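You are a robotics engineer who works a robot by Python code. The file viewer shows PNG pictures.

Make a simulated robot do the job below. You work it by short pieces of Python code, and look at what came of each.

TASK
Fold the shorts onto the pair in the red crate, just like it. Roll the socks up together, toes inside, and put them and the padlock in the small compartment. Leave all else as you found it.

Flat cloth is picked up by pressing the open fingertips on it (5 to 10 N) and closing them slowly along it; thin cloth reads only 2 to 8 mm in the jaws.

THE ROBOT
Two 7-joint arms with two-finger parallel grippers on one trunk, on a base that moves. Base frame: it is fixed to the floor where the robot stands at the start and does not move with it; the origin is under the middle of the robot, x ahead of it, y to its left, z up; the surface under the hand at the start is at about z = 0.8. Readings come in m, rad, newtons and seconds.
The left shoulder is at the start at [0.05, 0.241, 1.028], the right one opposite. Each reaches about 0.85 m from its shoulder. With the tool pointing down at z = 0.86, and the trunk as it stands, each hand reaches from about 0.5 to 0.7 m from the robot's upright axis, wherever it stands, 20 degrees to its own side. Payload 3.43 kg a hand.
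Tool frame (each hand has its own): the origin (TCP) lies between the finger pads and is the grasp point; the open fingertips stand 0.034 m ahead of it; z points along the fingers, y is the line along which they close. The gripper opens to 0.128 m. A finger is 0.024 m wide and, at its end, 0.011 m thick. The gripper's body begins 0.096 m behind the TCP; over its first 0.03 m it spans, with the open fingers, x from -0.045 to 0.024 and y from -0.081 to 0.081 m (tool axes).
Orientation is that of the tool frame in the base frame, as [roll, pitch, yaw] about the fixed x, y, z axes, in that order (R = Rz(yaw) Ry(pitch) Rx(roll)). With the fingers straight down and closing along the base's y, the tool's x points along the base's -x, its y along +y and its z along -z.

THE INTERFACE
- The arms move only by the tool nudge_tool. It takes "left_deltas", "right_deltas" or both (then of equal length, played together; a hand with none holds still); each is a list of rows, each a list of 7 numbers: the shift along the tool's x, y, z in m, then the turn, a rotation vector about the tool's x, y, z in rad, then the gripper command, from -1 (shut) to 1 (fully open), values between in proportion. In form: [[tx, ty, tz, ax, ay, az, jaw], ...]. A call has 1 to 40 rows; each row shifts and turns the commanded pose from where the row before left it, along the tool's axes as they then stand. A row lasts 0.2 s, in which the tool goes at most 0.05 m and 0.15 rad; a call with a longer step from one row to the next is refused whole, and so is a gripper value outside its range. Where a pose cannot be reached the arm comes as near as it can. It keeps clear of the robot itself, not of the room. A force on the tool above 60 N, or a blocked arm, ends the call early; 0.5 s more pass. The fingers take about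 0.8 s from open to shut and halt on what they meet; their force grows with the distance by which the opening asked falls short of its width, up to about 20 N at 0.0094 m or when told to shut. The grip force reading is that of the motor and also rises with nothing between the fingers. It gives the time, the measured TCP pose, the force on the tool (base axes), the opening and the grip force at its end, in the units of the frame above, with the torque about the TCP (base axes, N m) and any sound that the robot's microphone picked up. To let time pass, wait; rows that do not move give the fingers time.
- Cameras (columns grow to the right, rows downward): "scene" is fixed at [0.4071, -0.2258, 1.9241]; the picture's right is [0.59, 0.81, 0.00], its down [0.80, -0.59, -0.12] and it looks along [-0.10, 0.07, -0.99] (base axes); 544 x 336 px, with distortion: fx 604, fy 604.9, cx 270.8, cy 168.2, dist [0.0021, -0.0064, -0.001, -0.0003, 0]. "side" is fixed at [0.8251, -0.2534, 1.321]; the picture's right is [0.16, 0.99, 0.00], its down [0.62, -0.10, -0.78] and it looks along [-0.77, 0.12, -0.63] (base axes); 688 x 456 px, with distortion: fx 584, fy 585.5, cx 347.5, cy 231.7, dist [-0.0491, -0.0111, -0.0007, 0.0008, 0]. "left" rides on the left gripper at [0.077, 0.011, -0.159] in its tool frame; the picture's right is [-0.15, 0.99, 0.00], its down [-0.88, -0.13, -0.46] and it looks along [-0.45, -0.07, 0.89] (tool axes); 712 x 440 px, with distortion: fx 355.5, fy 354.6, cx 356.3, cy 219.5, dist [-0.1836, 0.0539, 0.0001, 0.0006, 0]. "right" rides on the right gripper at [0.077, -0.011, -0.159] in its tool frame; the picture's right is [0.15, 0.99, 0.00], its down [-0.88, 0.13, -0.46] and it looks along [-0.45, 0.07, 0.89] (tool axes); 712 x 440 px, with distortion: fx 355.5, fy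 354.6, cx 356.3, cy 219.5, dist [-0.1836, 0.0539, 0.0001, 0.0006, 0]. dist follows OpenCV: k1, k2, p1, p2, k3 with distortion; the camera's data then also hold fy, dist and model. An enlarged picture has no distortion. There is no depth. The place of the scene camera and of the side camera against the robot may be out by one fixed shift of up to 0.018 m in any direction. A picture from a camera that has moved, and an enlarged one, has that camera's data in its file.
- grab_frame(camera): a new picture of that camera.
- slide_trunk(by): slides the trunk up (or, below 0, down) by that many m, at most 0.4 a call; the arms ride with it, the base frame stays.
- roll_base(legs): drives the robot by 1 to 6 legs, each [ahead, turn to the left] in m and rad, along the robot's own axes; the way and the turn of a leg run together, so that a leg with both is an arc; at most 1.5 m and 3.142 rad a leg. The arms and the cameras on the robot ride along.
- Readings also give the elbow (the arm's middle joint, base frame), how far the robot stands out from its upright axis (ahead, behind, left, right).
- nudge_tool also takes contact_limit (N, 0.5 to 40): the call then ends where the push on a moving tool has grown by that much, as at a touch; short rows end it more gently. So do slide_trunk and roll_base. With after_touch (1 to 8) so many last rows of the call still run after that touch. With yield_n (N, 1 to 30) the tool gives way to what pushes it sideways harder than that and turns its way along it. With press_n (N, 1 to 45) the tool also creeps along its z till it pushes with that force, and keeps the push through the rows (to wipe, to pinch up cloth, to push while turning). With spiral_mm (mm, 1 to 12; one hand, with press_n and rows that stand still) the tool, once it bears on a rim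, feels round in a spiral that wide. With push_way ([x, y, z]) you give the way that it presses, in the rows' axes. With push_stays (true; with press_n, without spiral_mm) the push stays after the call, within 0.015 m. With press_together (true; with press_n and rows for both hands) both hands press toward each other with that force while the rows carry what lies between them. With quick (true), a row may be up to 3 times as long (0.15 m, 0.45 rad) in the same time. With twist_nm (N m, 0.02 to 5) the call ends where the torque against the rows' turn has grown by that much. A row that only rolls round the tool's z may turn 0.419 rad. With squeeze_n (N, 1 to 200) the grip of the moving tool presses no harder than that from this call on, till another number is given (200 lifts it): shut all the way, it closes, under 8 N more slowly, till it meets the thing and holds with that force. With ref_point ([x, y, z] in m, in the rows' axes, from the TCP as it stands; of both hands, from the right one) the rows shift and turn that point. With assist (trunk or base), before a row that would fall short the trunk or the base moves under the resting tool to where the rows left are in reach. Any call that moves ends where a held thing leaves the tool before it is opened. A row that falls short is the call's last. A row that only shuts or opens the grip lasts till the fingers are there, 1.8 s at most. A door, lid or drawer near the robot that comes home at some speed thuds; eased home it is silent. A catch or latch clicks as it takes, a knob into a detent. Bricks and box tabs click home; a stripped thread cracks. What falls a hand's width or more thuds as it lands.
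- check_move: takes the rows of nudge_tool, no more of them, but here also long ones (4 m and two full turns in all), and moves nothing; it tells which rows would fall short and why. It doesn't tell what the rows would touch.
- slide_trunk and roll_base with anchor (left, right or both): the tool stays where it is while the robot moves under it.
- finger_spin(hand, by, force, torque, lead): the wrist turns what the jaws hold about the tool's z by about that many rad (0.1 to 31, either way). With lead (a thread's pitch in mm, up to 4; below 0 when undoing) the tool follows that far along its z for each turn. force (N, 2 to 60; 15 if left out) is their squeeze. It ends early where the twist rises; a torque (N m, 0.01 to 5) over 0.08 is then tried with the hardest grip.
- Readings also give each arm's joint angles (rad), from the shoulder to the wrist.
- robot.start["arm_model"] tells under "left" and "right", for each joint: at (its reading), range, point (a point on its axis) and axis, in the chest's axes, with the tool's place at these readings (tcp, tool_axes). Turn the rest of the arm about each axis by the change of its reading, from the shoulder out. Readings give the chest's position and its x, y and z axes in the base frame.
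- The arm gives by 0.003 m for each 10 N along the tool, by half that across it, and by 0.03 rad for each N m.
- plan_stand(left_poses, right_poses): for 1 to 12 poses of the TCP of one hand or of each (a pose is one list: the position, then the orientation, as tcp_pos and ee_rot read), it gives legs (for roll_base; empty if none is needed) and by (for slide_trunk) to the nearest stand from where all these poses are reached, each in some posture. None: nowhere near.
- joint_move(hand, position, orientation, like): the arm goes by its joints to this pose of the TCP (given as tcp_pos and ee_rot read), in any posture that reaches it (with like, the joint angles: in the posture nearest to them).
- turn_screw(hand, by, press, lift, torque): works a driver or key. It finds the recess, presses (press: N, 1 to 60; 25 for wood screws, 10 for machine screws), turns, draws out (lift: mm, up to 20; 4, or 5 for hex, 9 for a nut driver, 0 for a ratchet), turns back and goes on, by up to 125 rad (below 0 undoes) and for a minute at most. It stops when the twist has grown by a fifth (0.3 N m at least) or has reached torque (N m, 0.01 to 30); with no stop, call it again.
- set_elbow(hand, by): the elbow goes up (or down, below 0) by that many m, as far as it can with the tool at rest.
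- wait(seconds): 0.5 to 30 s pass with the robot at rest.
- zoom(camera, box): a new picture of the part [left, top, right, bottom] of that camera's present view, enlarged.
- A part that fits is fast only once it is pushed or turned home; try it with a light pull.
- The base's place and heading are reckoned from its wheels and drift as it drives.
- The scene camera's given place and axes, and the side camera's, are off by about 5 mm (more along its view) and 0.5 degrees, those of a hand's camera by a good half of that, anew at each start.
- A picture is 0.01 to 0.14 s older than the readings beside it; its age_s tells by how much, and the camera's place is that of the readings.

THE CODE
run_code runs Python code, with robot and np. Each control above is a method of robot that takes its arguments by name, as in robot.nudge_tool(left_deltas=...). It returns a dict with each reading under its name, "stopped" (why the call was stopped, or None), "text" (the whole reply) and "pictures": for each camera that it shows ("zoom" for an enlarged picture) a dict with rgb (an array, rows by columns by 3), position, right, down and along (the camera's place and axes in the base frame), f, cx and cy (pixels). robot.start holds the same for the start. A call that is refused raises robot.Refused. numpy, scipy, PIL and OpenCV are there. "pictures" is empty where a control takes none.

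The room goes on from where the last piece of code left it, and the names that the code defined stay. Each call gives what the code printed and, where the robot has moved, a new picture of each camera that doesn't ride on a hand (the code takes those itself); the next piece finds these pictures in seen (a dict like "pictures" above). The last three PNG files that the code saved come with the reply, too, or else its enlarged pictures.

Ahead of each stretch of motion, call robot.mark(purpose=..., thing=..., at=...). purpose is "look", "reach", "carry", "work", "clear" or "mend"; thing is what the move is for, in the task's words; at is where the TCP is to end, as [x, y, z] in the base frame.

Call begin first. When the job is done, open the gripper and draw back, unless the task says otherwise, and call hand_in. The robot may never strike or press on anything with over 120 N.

Request:
begin()

```text
The code runs in /workdir/runs/start0.
clock: 0.0
left_tcp_pos: [0.44, -0.0179, 0.9715]
left_ee_rot: [-3.142, 0.0, -3.142]
left_contact_force: [0.0, 0.0, 0.0]
left_ft_torque: [0.0, 0.0, 0.0]
left_finger_gap: 0.128
left_gripper_force: 0.1
left_joint angles: [2.012, 0.119, -1.587, 1.349, 1.993, -1.702, 1.255]
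left_elbow: [0.331, 0.258, 1.16]
right_tcp_pos: [0.3566, -0.3623, 0.9618]
right_ee_rot: [-3.138, 0.0, 3.142]
right_contact_force: [0.0, 0.0, 0.0]
right_ft_torque: [0.0, 0.0, 0.0]
right_finger_gap: 0.128
right_gripper_force: 0.2
right_joint angles: [-0.192, 2.058, 0.487, 1.97, -1.031, 1.613, -2.564]
right_elbow: [0.097, -0.511, 1.175]
trunk travel left (down, up): [-0.199, 0.202]
robot x, y, heading: [-0.0052, -0.0001, 0.002]
stands out: [0.48, 0.28, 0.32, 0.58]
chest position: [-0.0, 0.0, 1.0281]
chest axes: [[1.0, 0.0, 0.0], [0.0, 1.0, 0.0], [0.0, 0.0, 1.0]]
at 0 s; pictures: scene, side
```

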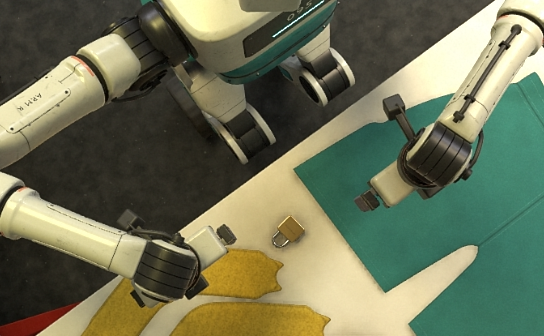

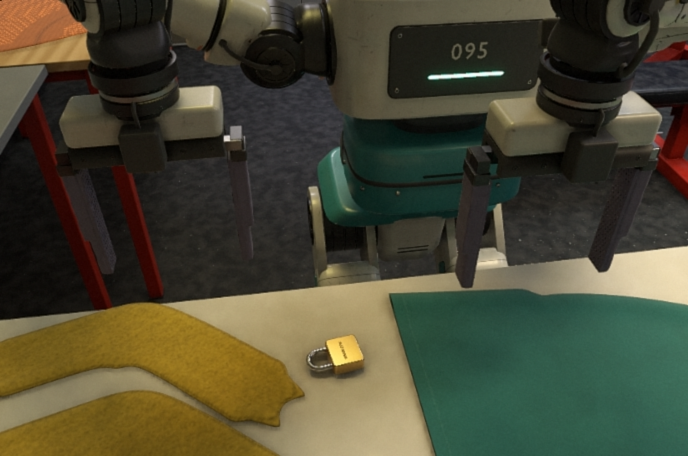

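```python
from PIL import Image
import cv2, json
def save(p,name,scale=1):
    im=Image.fromarray(p['rgb'])
    if scale!=1: im=im.resize((int(im.width*scale),int(im.height*scale)),Image.LANCZOS)
    im.save(name)
print(robot.start.keys())
for k,v in robot.start.items():
    if k not in('pictures','text'): print(k,v)
L=robot.grab_frame(camera='left'); R=robot.grab_frame(camera='right')
print(L['text'])
print({k:v for k,v in L['pictures']['left'].items() if k!='rgb'})
save(L['pictures']['left'],'l.png',1.5); save(R['pictures']['right'],'r.png',1.5)
save(robot.start['pictures']['scene'],'s.png',2)
```

```text
dict_keys(['stopped', 'text', 'clock', 'left_tcp_pos', 'left_ee_rot', 'left_contact_force', 'left_ft_torque', 'left_finger_gap', 'left_gripper_force', 'left_joint angles', 'left_elbow', 'right_tcp_pos', 'right_ee_rot', 'right_contact_force', 'right_ft_torque', 'right_finger_gap', 'right_gripper_force', 'right_joint angles', 'right_elbow', 'trunk travel left (down, up)', 'robot x, y, heading', 'stands out', 'chest position', 'chest axes', 'pictures', 'arm_model'])
stopped None
clock 0.0
left_tcp_pos [0.44, -0.0179, 0.9715]
left_ee_rot [-3.142, 0.0, -3.142]
left_contact_force [0.0, 0.0, 0.0]
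left_ft_torque [0.0, 0.0, 0.0]
left_finger_gap 0.128
left_gripper_force 0.1
left_joint angles [2.012, 0.119, -1.587, 1.349, 1.993, -1.702, 1.255]
left_elbow [0.331, 0.258, 1.16]
right_tcp_pos [0.3566, -0.3623, 0.9618]
right_ee_rot [-3.138, 0.0, 3.142]
right_contact_force [0.0, 0.0, 0.0]
right_ft_torque [0.0, 0.0, 0.0]
right_finger_gap 0.128
right_gripper_force 0.2
right_joint angles [-0.192, 2.058, 0.487, 1.97, -1.031, 1.613, -2.564]
right_elbow [0.097, -0.511, 1.175]
trunk travel left (down, up) [-0.199, 0.202]
robot x, y, heading [-0.0052, -0.0001, 0.002]
stands out [0.48, 0.28, 0.32, 0.58]
chest position [-0.0, 0.0, 1.0281]
chest axes [[1.0, 0.0, 0.0], [0.0, 1.0, 0.0], [0.0, 0.0, 1.0]]
arm_model {'left': {'at': [2.01254, 0.11886, -1.58581, 1.34896, 1.99282, -1.70135, 1.25472], 'range': [[-1.15192, 2.96706], [-0.40143, 2.56563], [-2.56563, 2.56563], [0.03491, 2.51327], [-2.86234, 2.86234], [-2.00713, 2.00713], [-3.00197, 3.00197]], 'point': [[0.05, 0.1768, 0.0], [0.05, 0.2412, 0.0], [0.1335, 0.2522, 0.0395], [0.3305, 0.2581, 0.1323], [0.3772, 0.1743, 0.1529], [0.4401, -0.018, 0.1794], [0.44, -0.0179, 0.1244]], 'axis': [[0.0, -1.0, 0.0], [-0.4275, 0.0, 0.904], [-0.8976, -0.1187, -0.4245], [0.4259, 0.0148, -0.9047], [-0.3084, 0.9424, -0.1297], [-0.9504, -0.311, 0.0003], [0.0004, -0.0004, 1.0]], 'slides': [False, False, False, False, False, False, False], 'tcp': [0.44, -0.0179, -0.0566], 'tool_axes': [[-1.0, -0.0001, 0.0004], [-0.0001, 1.0, 0.0004], [-0.0004, 0.0004, -1.0]]}, 'right': {'at': [-0.19164, 2.05757, 0.48747, 1.97048, -1.03097, 1.61321, -2.56337], 'range': [[-1.15192, 2.96706], [-0.40143, 2.56563], [-2.56563, 2.56563], [0.03491, 2.51327], [-2.86234, 2.86234], [-2.00713, 2.00713], [-3.00197, 3.00197]], 'point': [[0.05, -0.1767, 0.0], [0.05, -0.2411, 0.0], [0.0583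, -0.3233, 0.0427], [0.0965, -0.5108, 0.1471], [0.1859, -0.473, 0.1613], [0.3566, -0.3616, 0.1697], [0.3566, -0.3618, 0.1147]], 'axis': [[0.0, -1.0, 0.0], [-0.9817, 0.0, 0.1904], [0.0891, -0.8839, 0.4592], [-0.3111, 0.4132, 0.8558], [0.837, 0.5457, 0.0408], [-0.5461, 0.8377, -0.0024], [0.0, -0.0028, -1.0]], 'slides': [False, False, False, False, False, False, False], 'tcp': [0.3566, -0.3623, -0.0663], 'tool_axes': [[-1.0, 0.0006, 0.0], [0.0006, 1.0, -0.0028], [0.0, -0.0028, -1.0]]}}
taken
{'position': array([ 0.3633, -0.007 ,  1.13  ]), 'right': array([0.1469, 0.9891, 0.0011]), 'down': array([ 0.8806, -0.1313,  0.4553]), 'along': array([ 0.4504, -0.066 , -0.8903]), 'f': 355.5, 'cx': 356.3, 'cy': 219.5, 'fy': 354.6, 'dist': array([-1.836e-01,  5.390e-02,  1.000e-04,  6.000e-04,  0.000e+00]), 'model': 'radial', 'age_s': 0.024}
at 0 s; pictures: l.png, r.png, s.png
```

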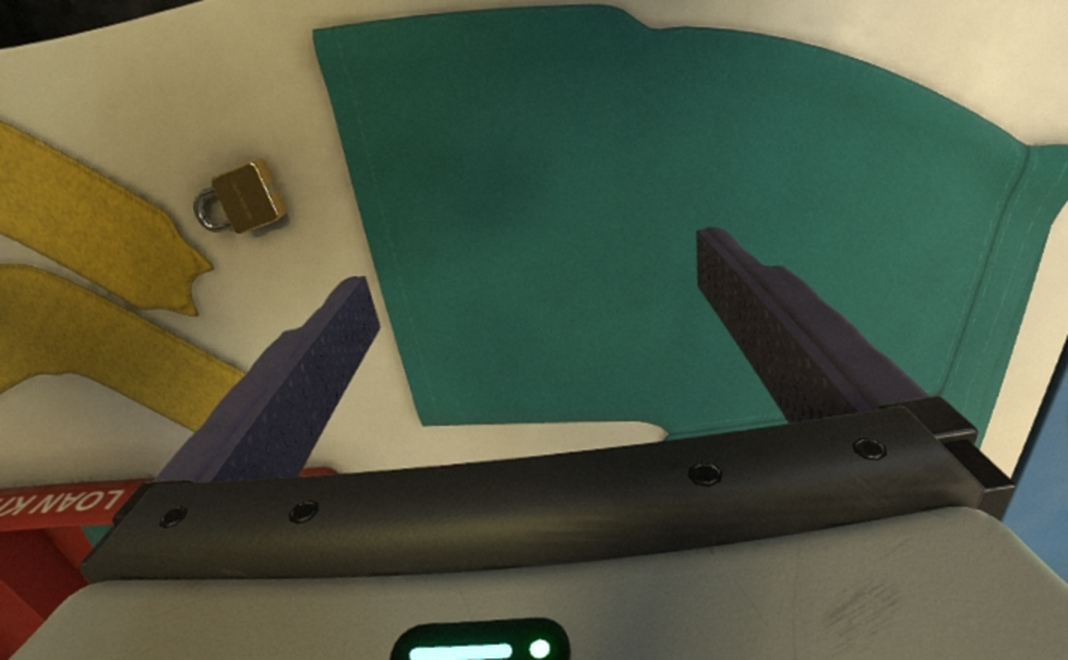

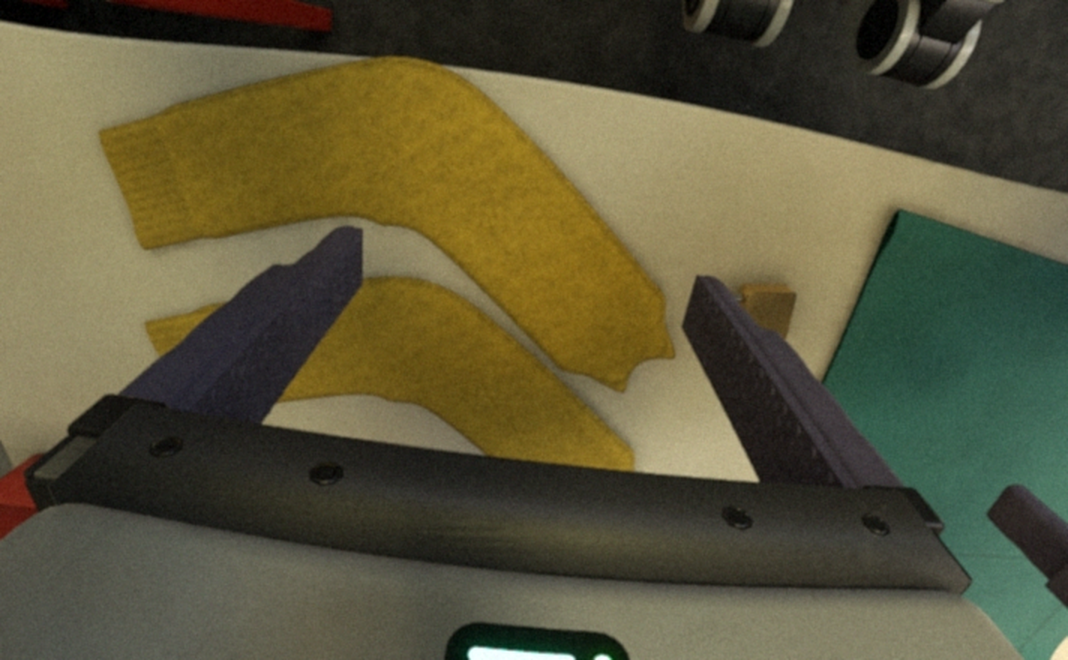

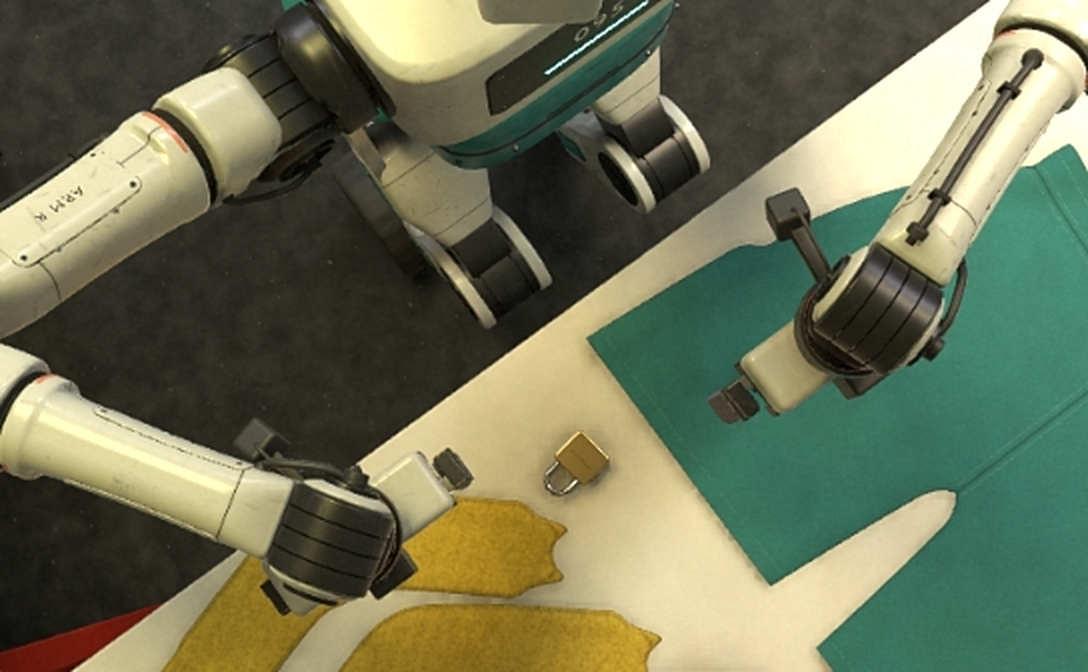

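```python
from scipy.spatial.transform import Rotation as Rot
def camK(p):
    return np.array([[p['f'],0,p['cx']],[0,p.get('fy',p['f']),p['cy']],[0,0,1.]]), np.array(p.get('dist',np.zeros(5)),float)
def camR(p):
    return np.array([p['right'],p['down'],p['along']],float)
def proj(p,P):
    P=np.atleast_2d(np.array(P,float)); K,d=camK(p)
    c=(P-np.array(p['position']))@camR(p).T
    x=c[:,0]/c[:,2]; y=c[:,1]/c[:,2]; r2=x*x+y*y
    f=1+d[0]*r2+d[1]*r2**2+d[4]*r2**3
    xd=x*f+2*d[2]*x*y+d[3]*(r2+2*x*x); yd=y*f+d[2]*(r2+2*y*y)+2*d[3]*x*y
    uv=np.stack([K[0,0]*xd+K[0,2],K[1,1]*yd+K[1,2]],1)
    uv[(c[:,2]<=0.01)|(r2>3.0)]=-1e4
    return uv
def ray(p,uv):
    K,d=camK(p)
    uv=np.array(uv,float).reshape(-1,1,2)
    n=cv2.undistortPointsIter(uv,K,d,None,None,(cv2.TERM_CRITERIA_COUNT|cv2.TERM_CRITERIA_EPS,100,1e-9)).reshape(-1,2)
    v=np.c_[n,np.ones(len(n))]@camR(p)
    return v/np.linalg.norm(v,axis=1,keepdims=True)
def onz(p,uv,z=0.8):
    v=ray(p,uv); o=np.array(p['position'])
    return o+v*((z-o[2])/v[:,2:3])
def tri(obs):
    A=np.zeros((3,3));b=np.zeros(3)
    for p,uv in obs:
        v=ray(p,uv)[0];M=np.eye(3)-np.outer(v,v);A+=M;b+=M@np.array(p['position'])
    X=np.linalg.solve(A,b)
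    return X,[np.round(proj(p,X)[0]-np.array(uv),1).tolist() for p,uv in obs]
def ortho(p,name,xr=(0.2,1.0),yr=(-0.7,0.5),z=0.8,s=1000,grid=0.05,ret=False):
    # picture: right = +y, down = +x (as seen from across the table)
    xs=np.arange(xr[0],xr[1],1/s); ys=np.arange(yr[0],yr[1],1/s)
    X,Y=np.meshgrid(xs,ys,indexing='ij')
    uv=proj(p,np.stack([X.ravel(),Y.ravel(),np.full(X.size,z)],1)).astype(np.float32)
    im=cv2.remap(p['rgb'],uv[:,0].reshape(X.shape),uv[:,1].reshape(X.shape),cv2.INTER_CUBIC)
    if ret: return im
    ov=im.copy()
    if grid:
        for x in np.arange(np.ceil(xr[0]/grid-1e-6)*grid,xr[1],grid):
            r=int(round((x-xr[0])*s)); cv2.line(ov,(0,r),(im.shape[1],r),(255,255,255),1)
        for y in np.arange(np.ceil(yr[0]/grid-1e-6)*grid,yr[1],grid):
            c=int(round((y-yr[0])*s)); cv2.line(ov,(c,0),(c,im.shape[0]),(255,255,255),1)
        im=cv2.addWeighted(im,0.75,ov,0.25,0)
        for x in np.arange(np.ceil(xr[0]/grid-1e-6)*grid,xr[1],grid):
            r=int(round((x-xr[0])*s)); cv2.putText(im,'%.2f'%x,(2,r+4),0,0.4,(255,80,255),1,cv2.LINE_AA)
        for y in np.arange(np.ceil(yr[0]/grid-1e-6)*grid,yr[1],grid):
            c=int(round((y-yr[0])*s)); cv2.putText(im,'%.2f'%y,(c-18,12),0,0.4,(255,80,255),1,cv2.LINE_AA)
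    Image.fromarray(im).save(name)
np.set_printoptions(precision=4,suppress=True,linewidth=150)
S0=robot.start['pictures']; L0=L['pictures']['left']; R0=R['pictures']['right']
ortho(S0['scene'],'o1.png'); ortho(L0,'o2.png'); ortho(R0,'o3.png')
# shorts corner
print(tri([(L0,(314/1.5,30/1.5)),(R0,(899/1.5,211/1.5)),(S0['scene'],(587/2,339/2)),(S0['side'],(389,294))]))
print(tri([(L0,(314/1.5,30/1.5)),(R0,(899/1.5,211/1.5))]))
print(tri([(L0,(213/1.5,268/1.5)),(R0,(674/1.5,356/1.5))]))
```

```text
(array([ 0.3203, -0.1205,  0.8034]), [[8.6, 0.2], [4.9, 1.7], [-4.9, 2.9], [0.1, -0.7]])
(array([ 0.3191, -0.1277,  0.8048]), [[0.0, 0.6], [0.3, -0.5]])
(array([ 0.4495, -0.2489,  0.7987]), [[-0.0, 0.2], [0.1, -0.2]])
at 0 s; pictures: o1.png, o2.png, o3.png
```

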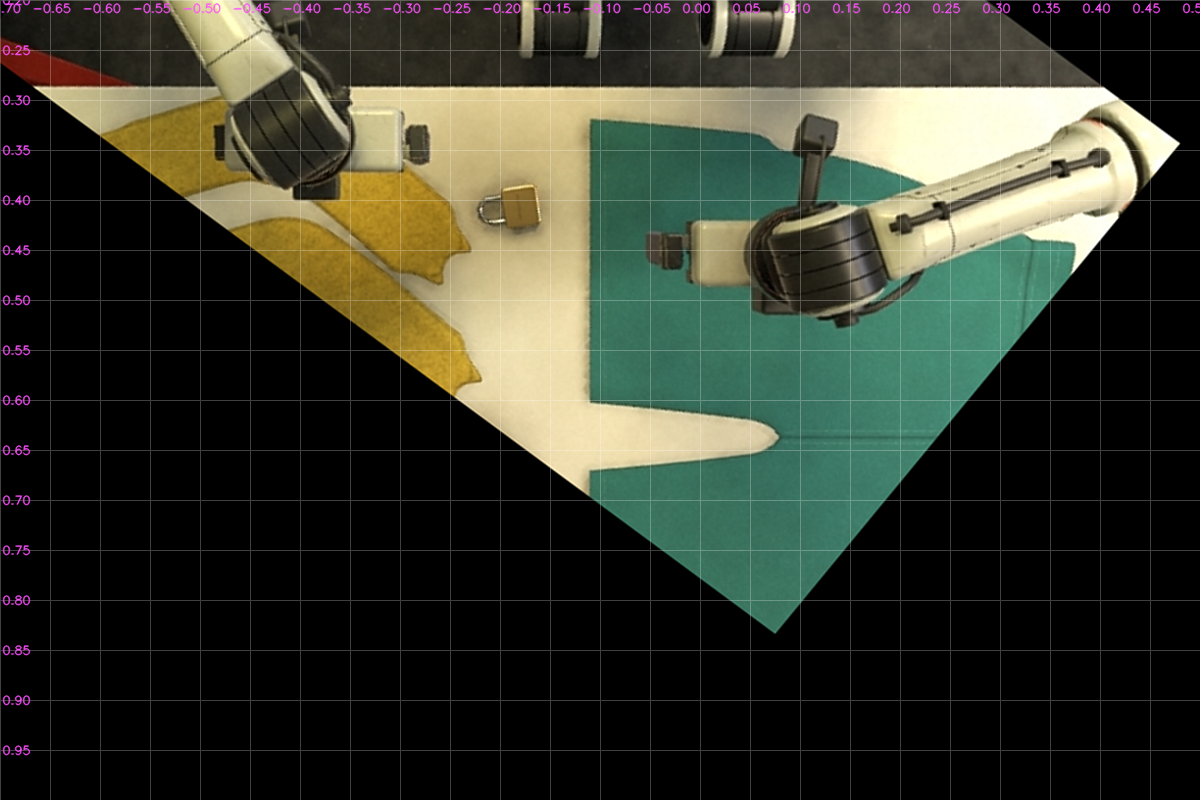

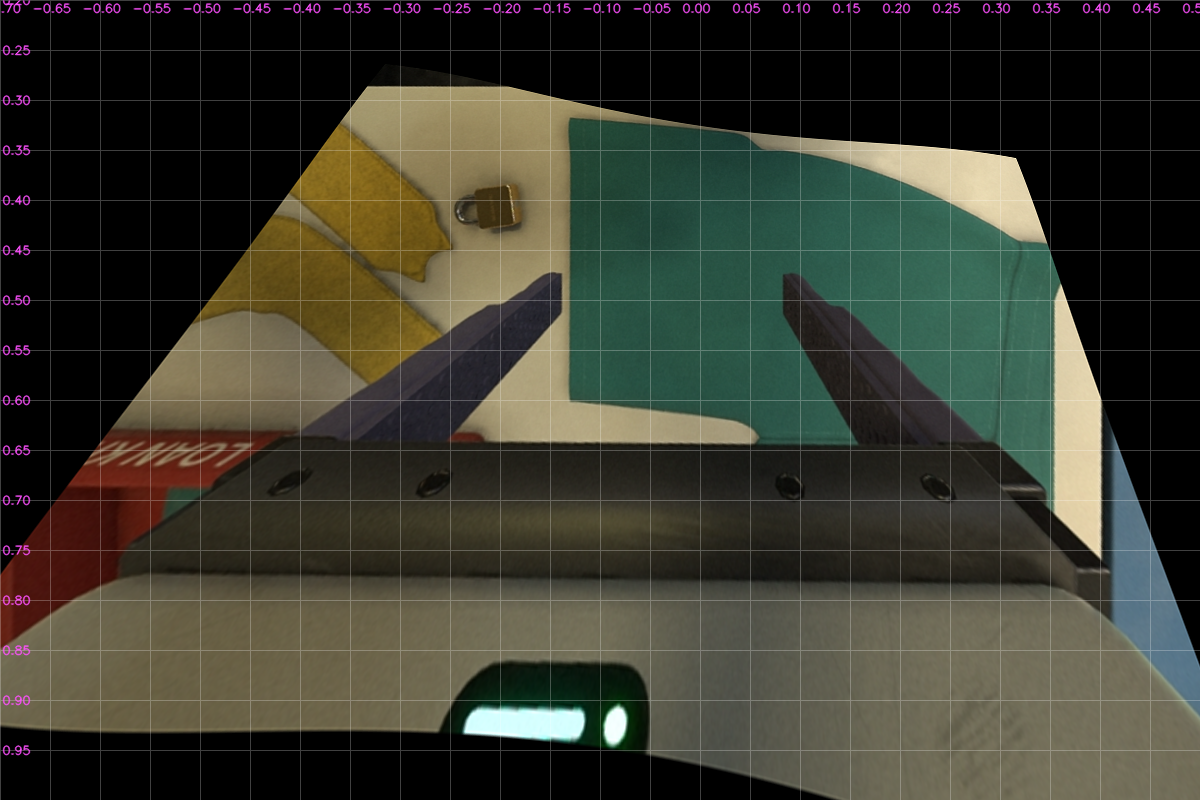

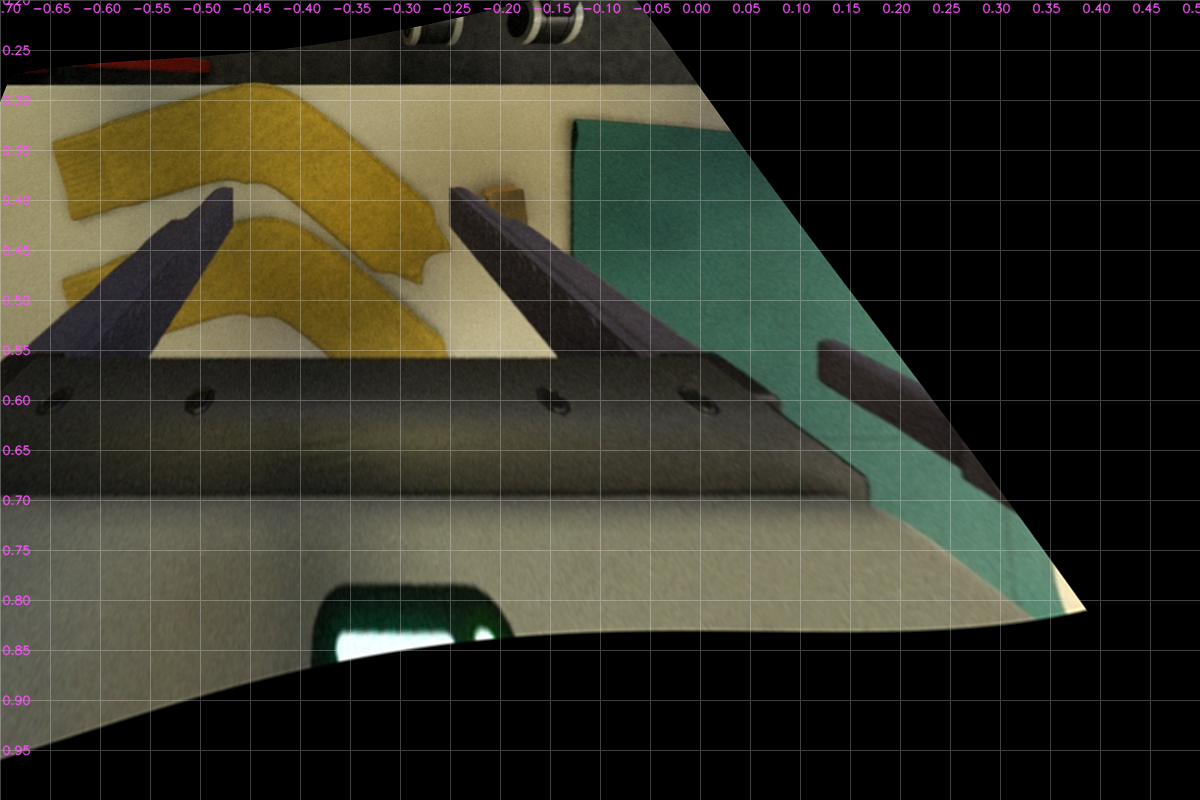

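```python
ST=dict(robot.start)
JAW={'left':1.0,'right':1.0}
def upd(r):
    for k,v in r.items():
        if k not in('pictures','text'): ST[k]=v
    return r
def pose(h):
    return np.array(ST[h+'_tcp_pos'],float), Rot.from_euler('xyz',ST[h+'_ee_rot'])
DOWN=Rot.from_matrix(np.diag([-1.,1,-1]))
def ori(yaw=0,tilt=0,tdir=None,):
    """fingers down, turned by yaw (deg) about z; then leaned by tilt so the fingertips point toward heading tdir (deg; default yaw)"""
    if tdir is None: tdir=yaw
    a=np.radians(tdir); ax=np.array([np.sin(a),-np.cos(a),0])
    return Rot.from_rotvec(ax*np.radians(tilt))*Rot.from_euler('z',yaw,degrees=True)*DOWN
def g2j(gap): return float(np.clip(gap/0.064-1,-1,1))
def rows_from(p,Rr,poses):
    rows=[]
    for (q,Q,j) in poses:
        t=Rr.inv().apply(np.array(q)-p); a=(Rr.inv()*Q).as_rotvec()
        rows.append([*map(float,t),*map(float,a),float(j)]); p=np.array(q,float); Rr=Q
    return rows
def nseg(p,Rr,q,Q,ds=0.04,da=0.13):
    return max(1,int(np.ceil(max(np.linalg.norm(np.array(q)-p)/ds,(Rr.inv()*Q).magnitude()/da))))
def interp(p,Rr,j0,q,Q,j1,n,ease=False):
    out=[];rv=(Rr.inv()*Q).as_rotvec()
    for i in range(1,n+1):
        s=i/n
        if ease: s=0.5*s+0.5*(0.5-0.5*np.cos(np.pi*s))
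        out.append((p+(np.array(q)-p)*s,Rr*Rot.from_rotvec(rv*s),j0+(j1-j0)*s))
    return out
def plan(way,ds=0.04,da=0.13):
    """way: {'left':[(p,R,jaw),...],'right':[...]} same number of waypoints; synchronised"""
    hs=list(way); cur={h:(*pose(h),JAW[h]) for h in hs}; P={h:[] for h in hs}
    for i in range(len(way[hs[0]])):
        tg={}
        for h in hs:
            w=way[h][i]; w=(cur[h][0] if w[0] is None else np.array(w[0],float), cur[h][1] if w[1] is None else w[1], cur[h][2] if w[2] is None else w[2]); tg[h]=w
        n=max(nseg(cur[h][0],cur[h][1],tg[h][0],tg[h][1],ds,da) for h in hs)
        for h in hs:
            P[h]+=interp(*cur[h],*tg[h],n); cur[h]=tg[h]
    return P
def torows(P):
    return {h+'_deltas':rows_from(*pose(h),P[h]) for h in P}
def show(r):
    s='t=%.1f stop=%s'%(r.get('clock',0),r.get('stopped'))
    for h in('left','right'):
        if h+'_tcp_pos' in r:
            s+='\n %s p=%s rpy=%s F=%s gap=%.4f g=%.1f q=%s el=%s'%(h,r[h+'_tcp_pos'],np.round(np.degrees(r[h+'_ee_rot']),1),r[h+'_contact_force'],r[h+'_finger_gap'],r[h+'_gripper_force'],r[h+'_joint angles'],r[h+'_elbow'])
    s+='\n base %s chest %s'%(r.get('robot x, y, heading'),r.get('chest position'))
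    known=('clock','left_','right_','trunk travel','robot x','stands out','chest')
    ex=[l for l in r['text'].split('\n') if not l.startswith(known)]
    print(s,'\n ',' | '.join(ex))
def chk(P):
    r=robot.check_move(**torows(P)); print('check:',r['text']); return r
def run(P,quiet=False,**kw):
    r=upd(robot.nudge_tool(**torows(P),**kw))
    for h in P: JAW[h]=P[h][-1][2]
    if not quiet: show(r)
    return r
def grab(c): return robot.grab_frame(camera=c)['pictures'][c]
P=plan({'left':[((0.58,0.10,1.08),ori(0,20),1)],'right':[((0.61,-0.41,1.08),ori(0,20),1)]})
c=chk(P)
```

```text
check: right hand would fall short: row 8 (row 8: joint 7 at its end (1 is at the shoulder); short by 0.006 m and 0.0 rad; another posture of the arm reaches the last pose; with assist the robot looks for a place from which the rows are in reach)
at 0 s; pictures: scene, side
```

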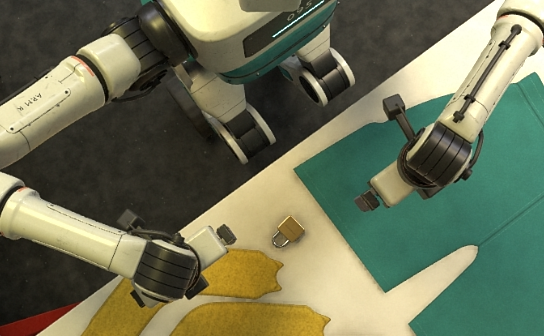

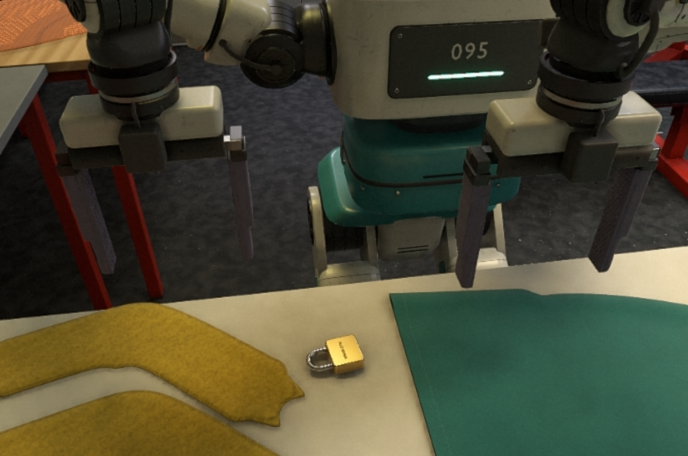

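```python
AM=robot.start['arm_model']
def fk(h,q,full=False):
    m=AM[h]; Rm=np.eye(3); t=np.zeros(3); pts=[];axs=[]
    for i in range(7):
        a=np.array(m['axis'][i]);a=a/np.linalg.norm(a);p=np.array(m['point'][i])
        pts.append(Rm@p+t);axs.append(Rm@a)
        Ri=Rot.from_rotvec(a*(q[i]-m['at'][i])).as_matrix()
        t=t+Rm@(p-Ri@p); Rm=Rm@Ri
    T=np.array(m['tool_axes']).T
    p=Rm@np.array(m['tcp'])+t; Q=Rm@T
    return (p,Q,np.array(pts),np.array(axs)) if full else (p,Q)
for yaw in(-20,-10,10,20):
    P=plan({'right':[((0.61,-0.41,1.08),ori(yaw,20),1)]}); print(yaw); chk(P)
```

```text
-20
check: every row is in reach
-10
check: every row is in reach
10
check: right hand would fall short: row 7, 8 (row 7: joint 7 at its end (1 is at the shoulder); short by 0.019 m and 0.035 rad; another posture of the arm reaches the last pose; with assist the robot looks for a place from which the rows are in reach)
20
check: right hand would fall short: row 6, 7, 8 (row 6: joint 7 at its end (1 is at the shoulder); short by 0.028 m and 0.052 rad; another posture of the arm reaches the last pose; with assist the robot looks for a place from which the rows are in reach)
at 0 s; pictures: scene, side
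```

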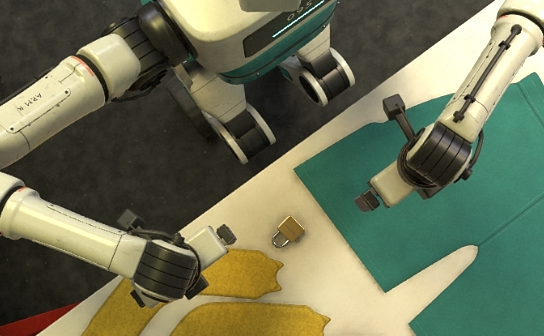

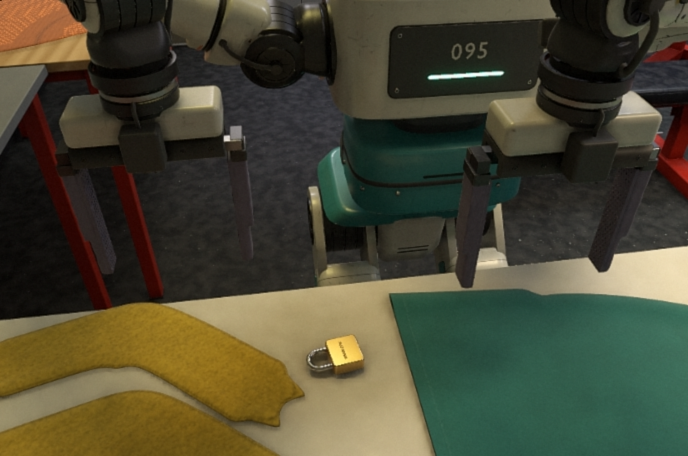

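```python
robot.mark(purpose='look',thing='the pair in the red crate',at=[0.61,-0.39,1.08])
P=plan({'left':[((0.58,0.10,1.08),ori(0,20),1)],'right':[((0.61,-0.39,1.08),ori(-10,20),1)]})
r=run(P)
L1=grab('left');R1=grab('right');S1=grab('scene');D1=grab('side')
save(L1,'l.png',1.6);save(R1,'r.png',1.6)
for h in('left','right'): print(fk(h,ST[h+'_joint angles'])[0]+ST['chest position'])
```

```text
t=2.2 stop=None
 left p=[0.5803, 0.0994, 1.0799] rpy=[ 180.    19.7 -179.9] F=[0.2, -2.4, -0.1] gap=0.1280 g=0.1 q=[2.14, 0.258, -1.616, 1.061, 1.754, -1.689, 0.812] el=[0.307, 0.301, 1.191]
 right p=[0.6095, -0.3902, 1.0795] rpy=[179.8  20.1 170. ] F=[0.9, 0.8, 0.8] gap=0.1280 g=0.0 q=[-0.782, 2.543, 0.906, 0.883, -1.094, 1.52, -2.829] el=[0.246, -0.403, 1.207]
 base [-0.0052, -0.0001, 0.002] chest [-0.0001, -0.0001, 1.0277] 
  left joints allow a turn about the tool's z of: [3.84, -2.269] | right joints allow a turn about the tool's z of: [5.76, -0.175]
[0.5805 0.0995 1.0795]
[ 0.6095 -0.3898  1.0798]
at 2 s; pictures: scene, side, l.png, r.png
```

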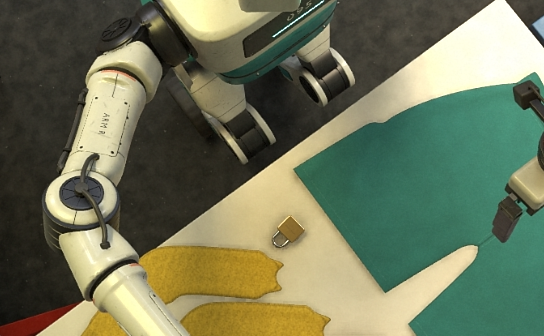

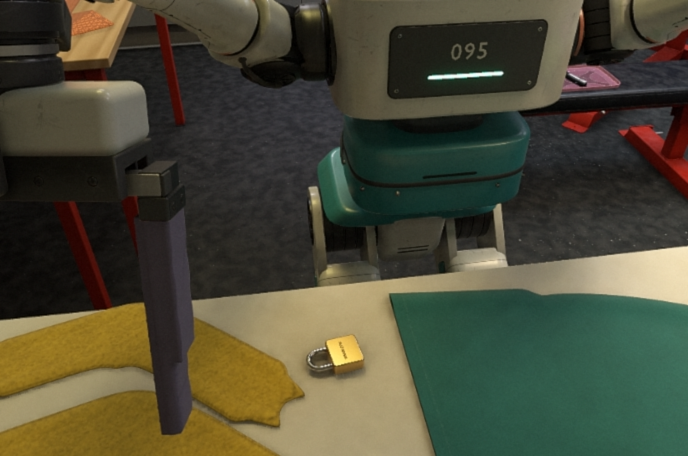

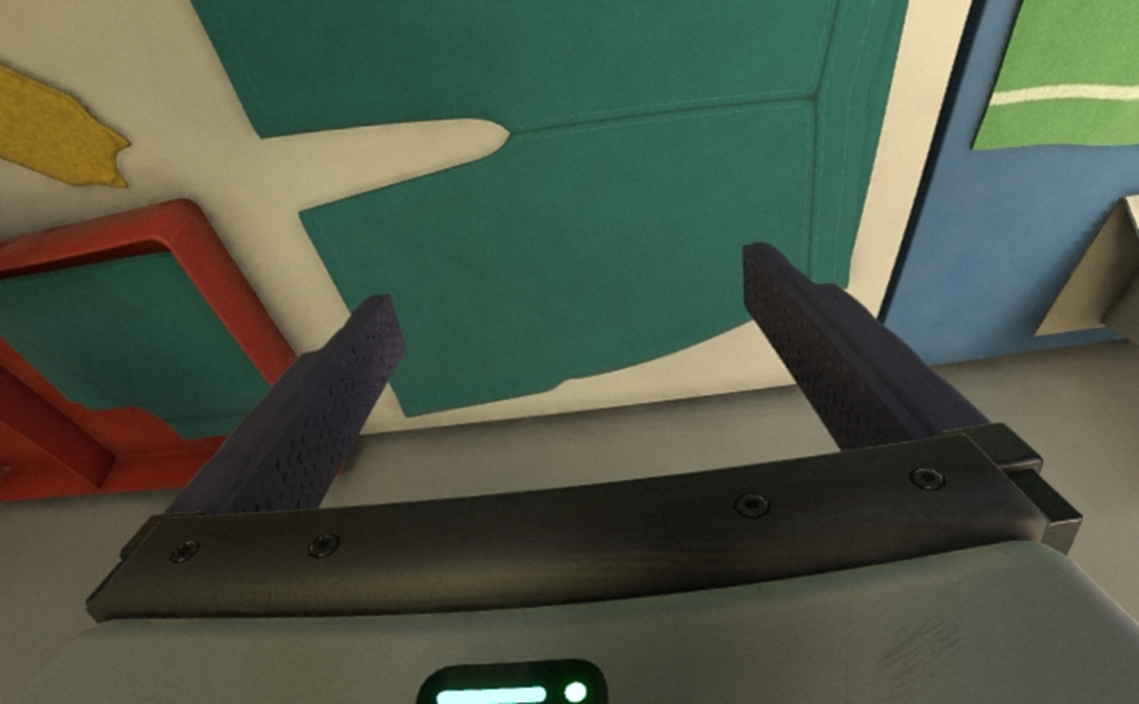

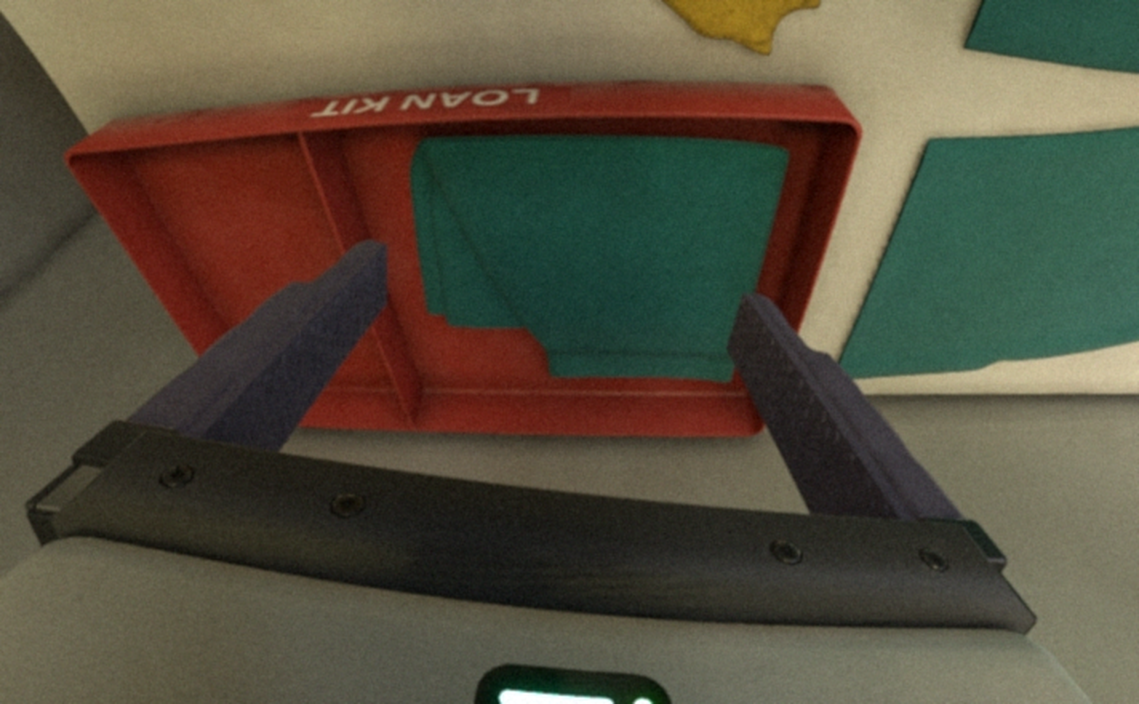

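```python
def avg(c,n=8,box=None):
    ps=[(grab(c) if box is None else robot.zoom(camera=c,box=box)['pictures']['zoom']) for i in range(n)]
    p=dict(ps[0]); p['f32']=np.mean([q['rgb'].astype(np.float32) for q in ps],0); p['rgb']=np.clip(p['f32']+.5,0,255).astype(np.uint8); return p
def enh(im,lo=1,hi=99):
    g=im.astype(np.float32); a,b=np.percentile(g,lo),np.percentile(g,hi)
    return np.clip((g-a)/(b-a)*255,0,255).astype(np.uint8)
R1=avg('right',10);L1=avg('left',6)
Z=avg('right',10,[230,55,530,260])
print(Z['rgb'].shape)
Image.fromarray(np.clip(Z['f32']*2.2,0,255).astype(np.uint8)).resize((1200,int(1200*Z['rgb'].shape[0]/Z['rgb'].shape[1])),Image.LANCZOS).save('z.png')
Rb=dict(R1);Rb['rgb']=np.clip(R1['f32']*1.6,0,255).astype(np.uint8)
ortho(Rb,'o1.png',xr=(0.55,1.1),yr=(-0.85,0.0),z=0.81,s=1400)
ortho(L1,'o2.png',xr=(0.45,1.1),yr=(-0.65,0.65),z=0.803,s=1000)
```

```text
(443, 712, 3)
at 2 s; pictures: z.png, o1.png, o2.png
```

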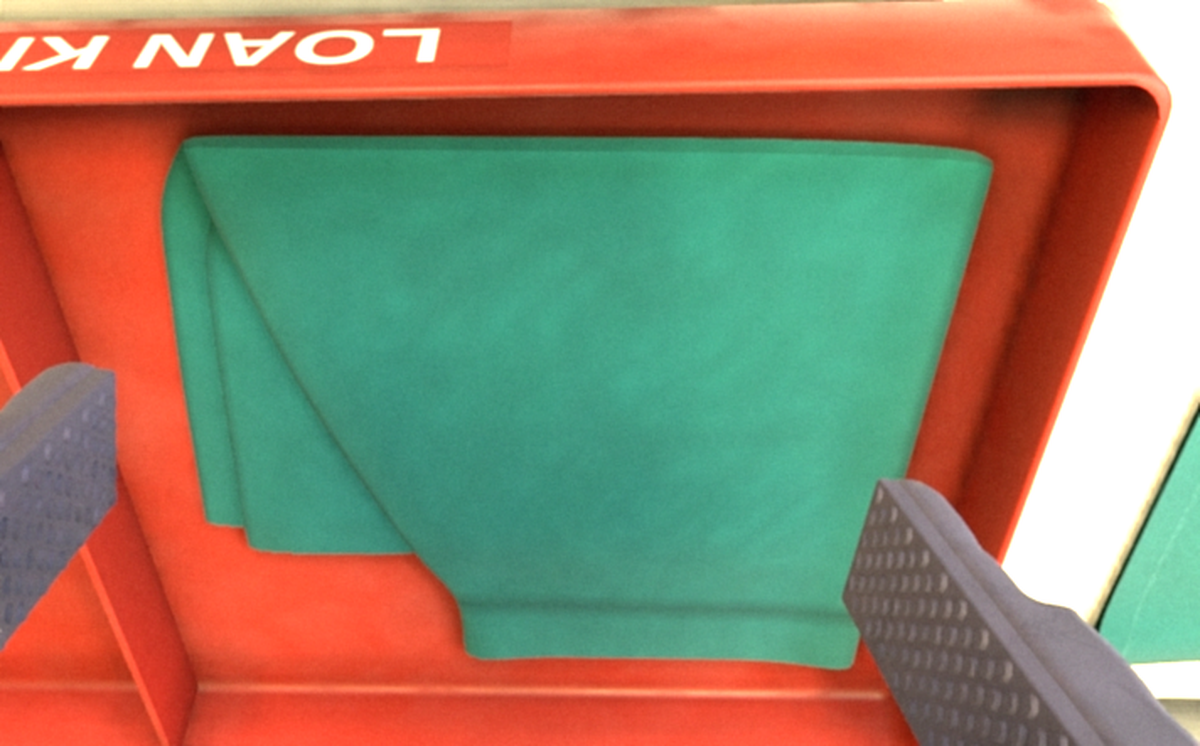

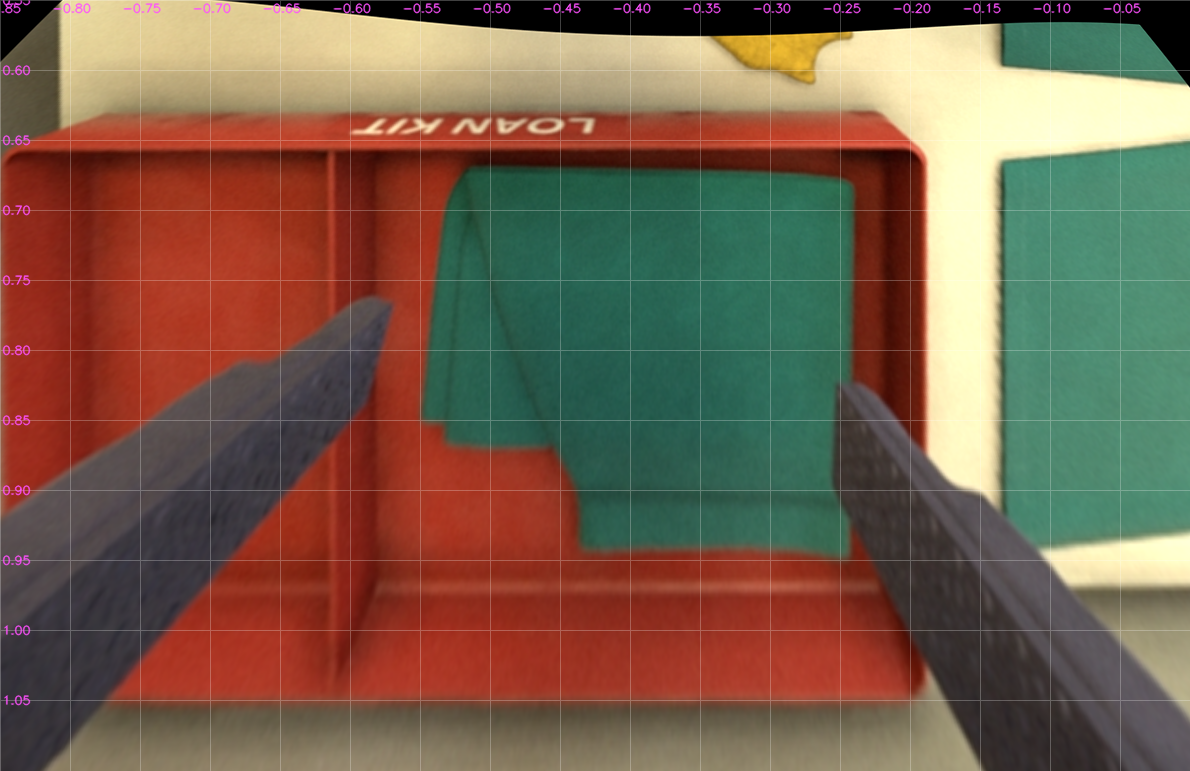

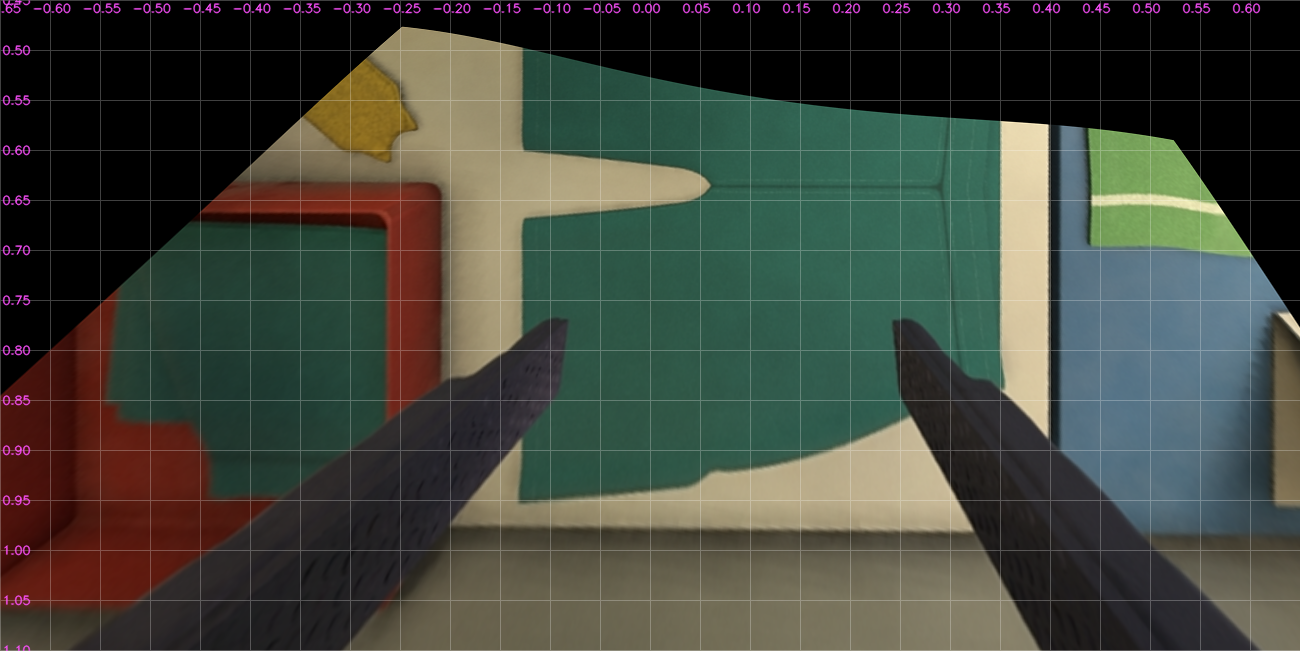

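```python
S1=avg('scene',4);D1=avg('side',4)
ZS=avg('scene',4,[160,0,380,170]); ZD=avg('side',4,[280,0,620,300])
print(ZS['rgb'].shape,ZD['rgb'].shape)
def gam(p,g=0.65): 
    q=dict(p); q['rgb']=(255*(p['rgb']/255.)**g).astype(np.uint8); return q
save(gam(ZS),'a.png',2);save(gam(ZD),'b.png',1.6)
```

```text
(333, 544, 3) (452, 688, 3)
at 2 s; pictures: a.png, b.png
```

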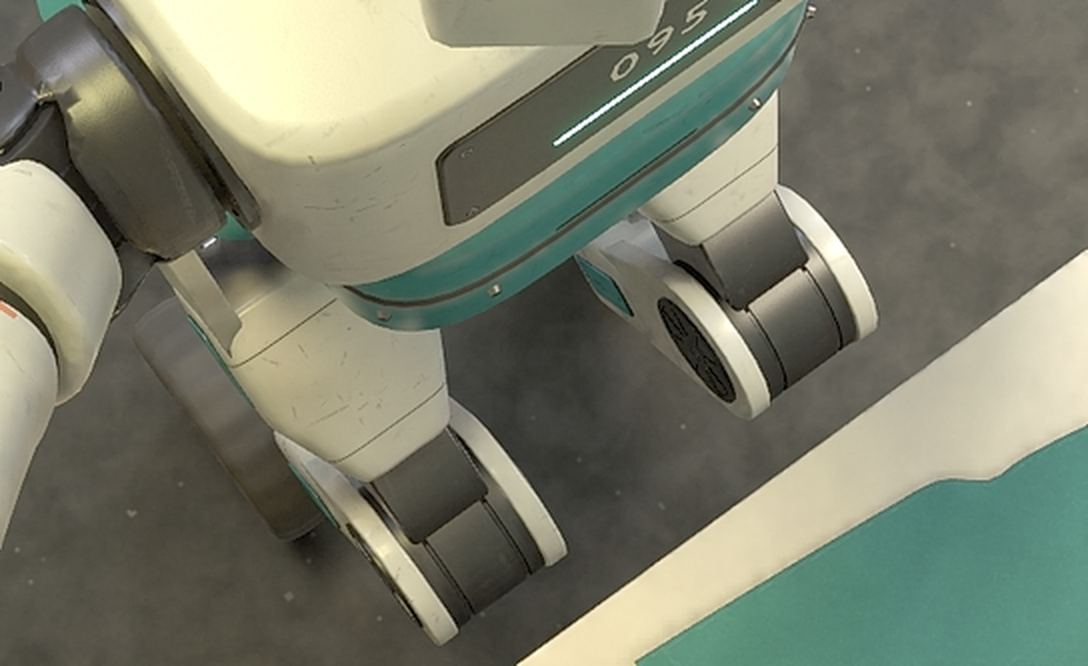

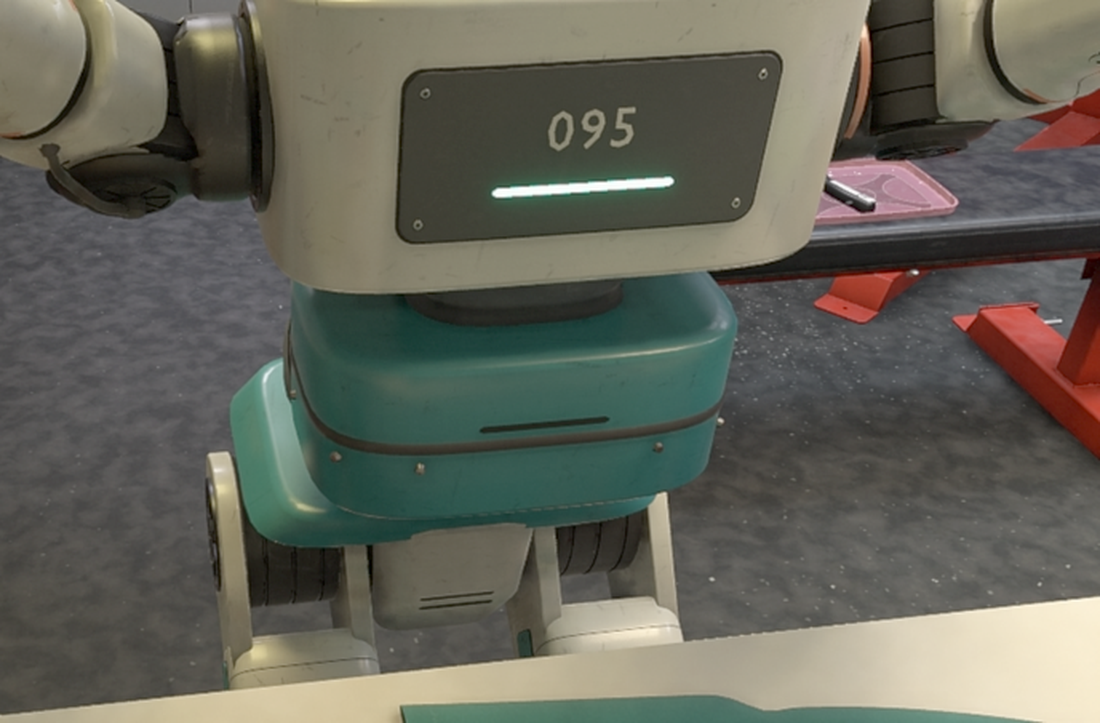

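```python
def T2(a,b,pa=ZS,pb=ZD,sa=2,sb=1.6): 
    X,e=tri([(pa,(a[0]/sa,a[1]/sa)),(pb,(b[0]/sb,b[1]/sb))]); print(X,e); return X
T2((556,144),(494,193));T2((755,2),(672,181));T2((494,291),(420,468));T2((757,105),(658,448));T2((384,316),(336,457))
# knees: symmetric about y=0, find height from scene only
for z in(0.2,0.3,0.4,0.5,0.6): print(z,onz(ZS,[(455/2,637/2),(566/2,552/2),(768/2,405/2),(877/2,322/2)],z).round(3).tolist())
# crate from the two hand cameras
print('rim near-left',tri([(R1,(857/1.6,126/1.6)),(L1,(166/1.6,240/1.6))]))
print('model waist corner',tri([(R1,(551/1.6,376/1.6)),(L1,(184/1.6,438/1.6))]))
print('divider far foot',tri([(R1,(421/1.6,389/1.6)),(L1,(115/1.6,457/1.6))]))
print('far hem inner',tri([(R1,(928/1.6,141/1.6)),(L1,(300/1.6,212/1.6))]))
print('near hem inner',tri([(R1,(965/1.6,48/1.6)),(L1,(261/1.6,138/1.6))]))
print('far hem outer',tri([(R1,(839/1.6,380/1.6)),(L1,(406/1.6,416/1.6))]))
print(onz(R1,[(857/1.6,126/1.6),(67/1.6,157/1.6),(300/1.6,134/1.6),(762/1.6,433/1.6),(414/1.6,426/1.6)],0.86))
```

```text
[ 0.1488 -0.0364  1.0075] [[-5.4, 2.4], [5.7, -0.5]]
[0.1483 0.0637 1.0072] [[-5.5, 2.0], [5.6, -0.6]]
[ 0.1382 -0.0644  0.8233] [[-4.5, 2.2], [4.9, -0.3]]
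[0.1379 0.0919 0.8215] [[-5.5, 2.0], [5.7, -0.4]]
[ 0.117  -0.1137  0.8225] [[-4.4, 2.4], [4.8, -0.3]]
0.2 [[0.181, -0.143, 0.2], [0.178, -0.039, 0.2], [0.178, 0.147, 0.2], [0.176, 0.251, 0.2]]
0.3 [[0.194, -0.147, 0.3], [0.191, -0.05, 0.3], [0.191, 0.125, 0.3], [0.189, 0.223, 0.3]]
0.4 [[0.207, -0.152, 0.4], [0.205, -0.061, 0.4], [0.205, 0.104, 0.4], [0.203, 0.195, 0.4]]
0.5 [[0.22, -0.157, 0.5], [0.218, -0.072, 0.5], [0.218, 0.082, 0.5], [0.216, 0.168, 0.5]]
0.6 [[0.233, -0.162, 0.6], [0.231, -0.083, 0.6], [0.231, 0.061, 0.6], [0.229, 0.14, 0.6]]
rim near-left (array([ 0.6403, -0.2137,  0.8529]), [[0.0, 0.9], [-0.3, -0.7]])
model waist corner (array([ 0.943 , -0.4347,  0.8072]), [[0.0, -1.0], [0.1, 0.8]])
divider far foot (array([ 0.9809, -0.5896,  0.7974]), [[0.0, -1.0], [0.1, 0.8]])
far hem inner (array([ 0.6718, -0.1273,  0.7988]), [[0.1, -0.3], [0.1, 0.3]])
near hem inner (array([ 0.6004, -0.1271,  0.8009]), [[-0.0, 0.6], [-0.2, -0.5]])
far hem outer (array([ 0.9406, -0.1252,  0.8127]), [[0.0, -0.6], [0.1, 0.6]])
[[ 0.6362 -0.2173  0.86  ]
 [ 0.6376 -0.7845  0.86  ]
 [ 0.6367 -0.5834  0.86  ]
 [ 0.973  -0.2116  0.86  ]
 [ 0.9701 -0.5808  0.86  ]]
at 2 s; pictures: none, as the robot has not moved
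```

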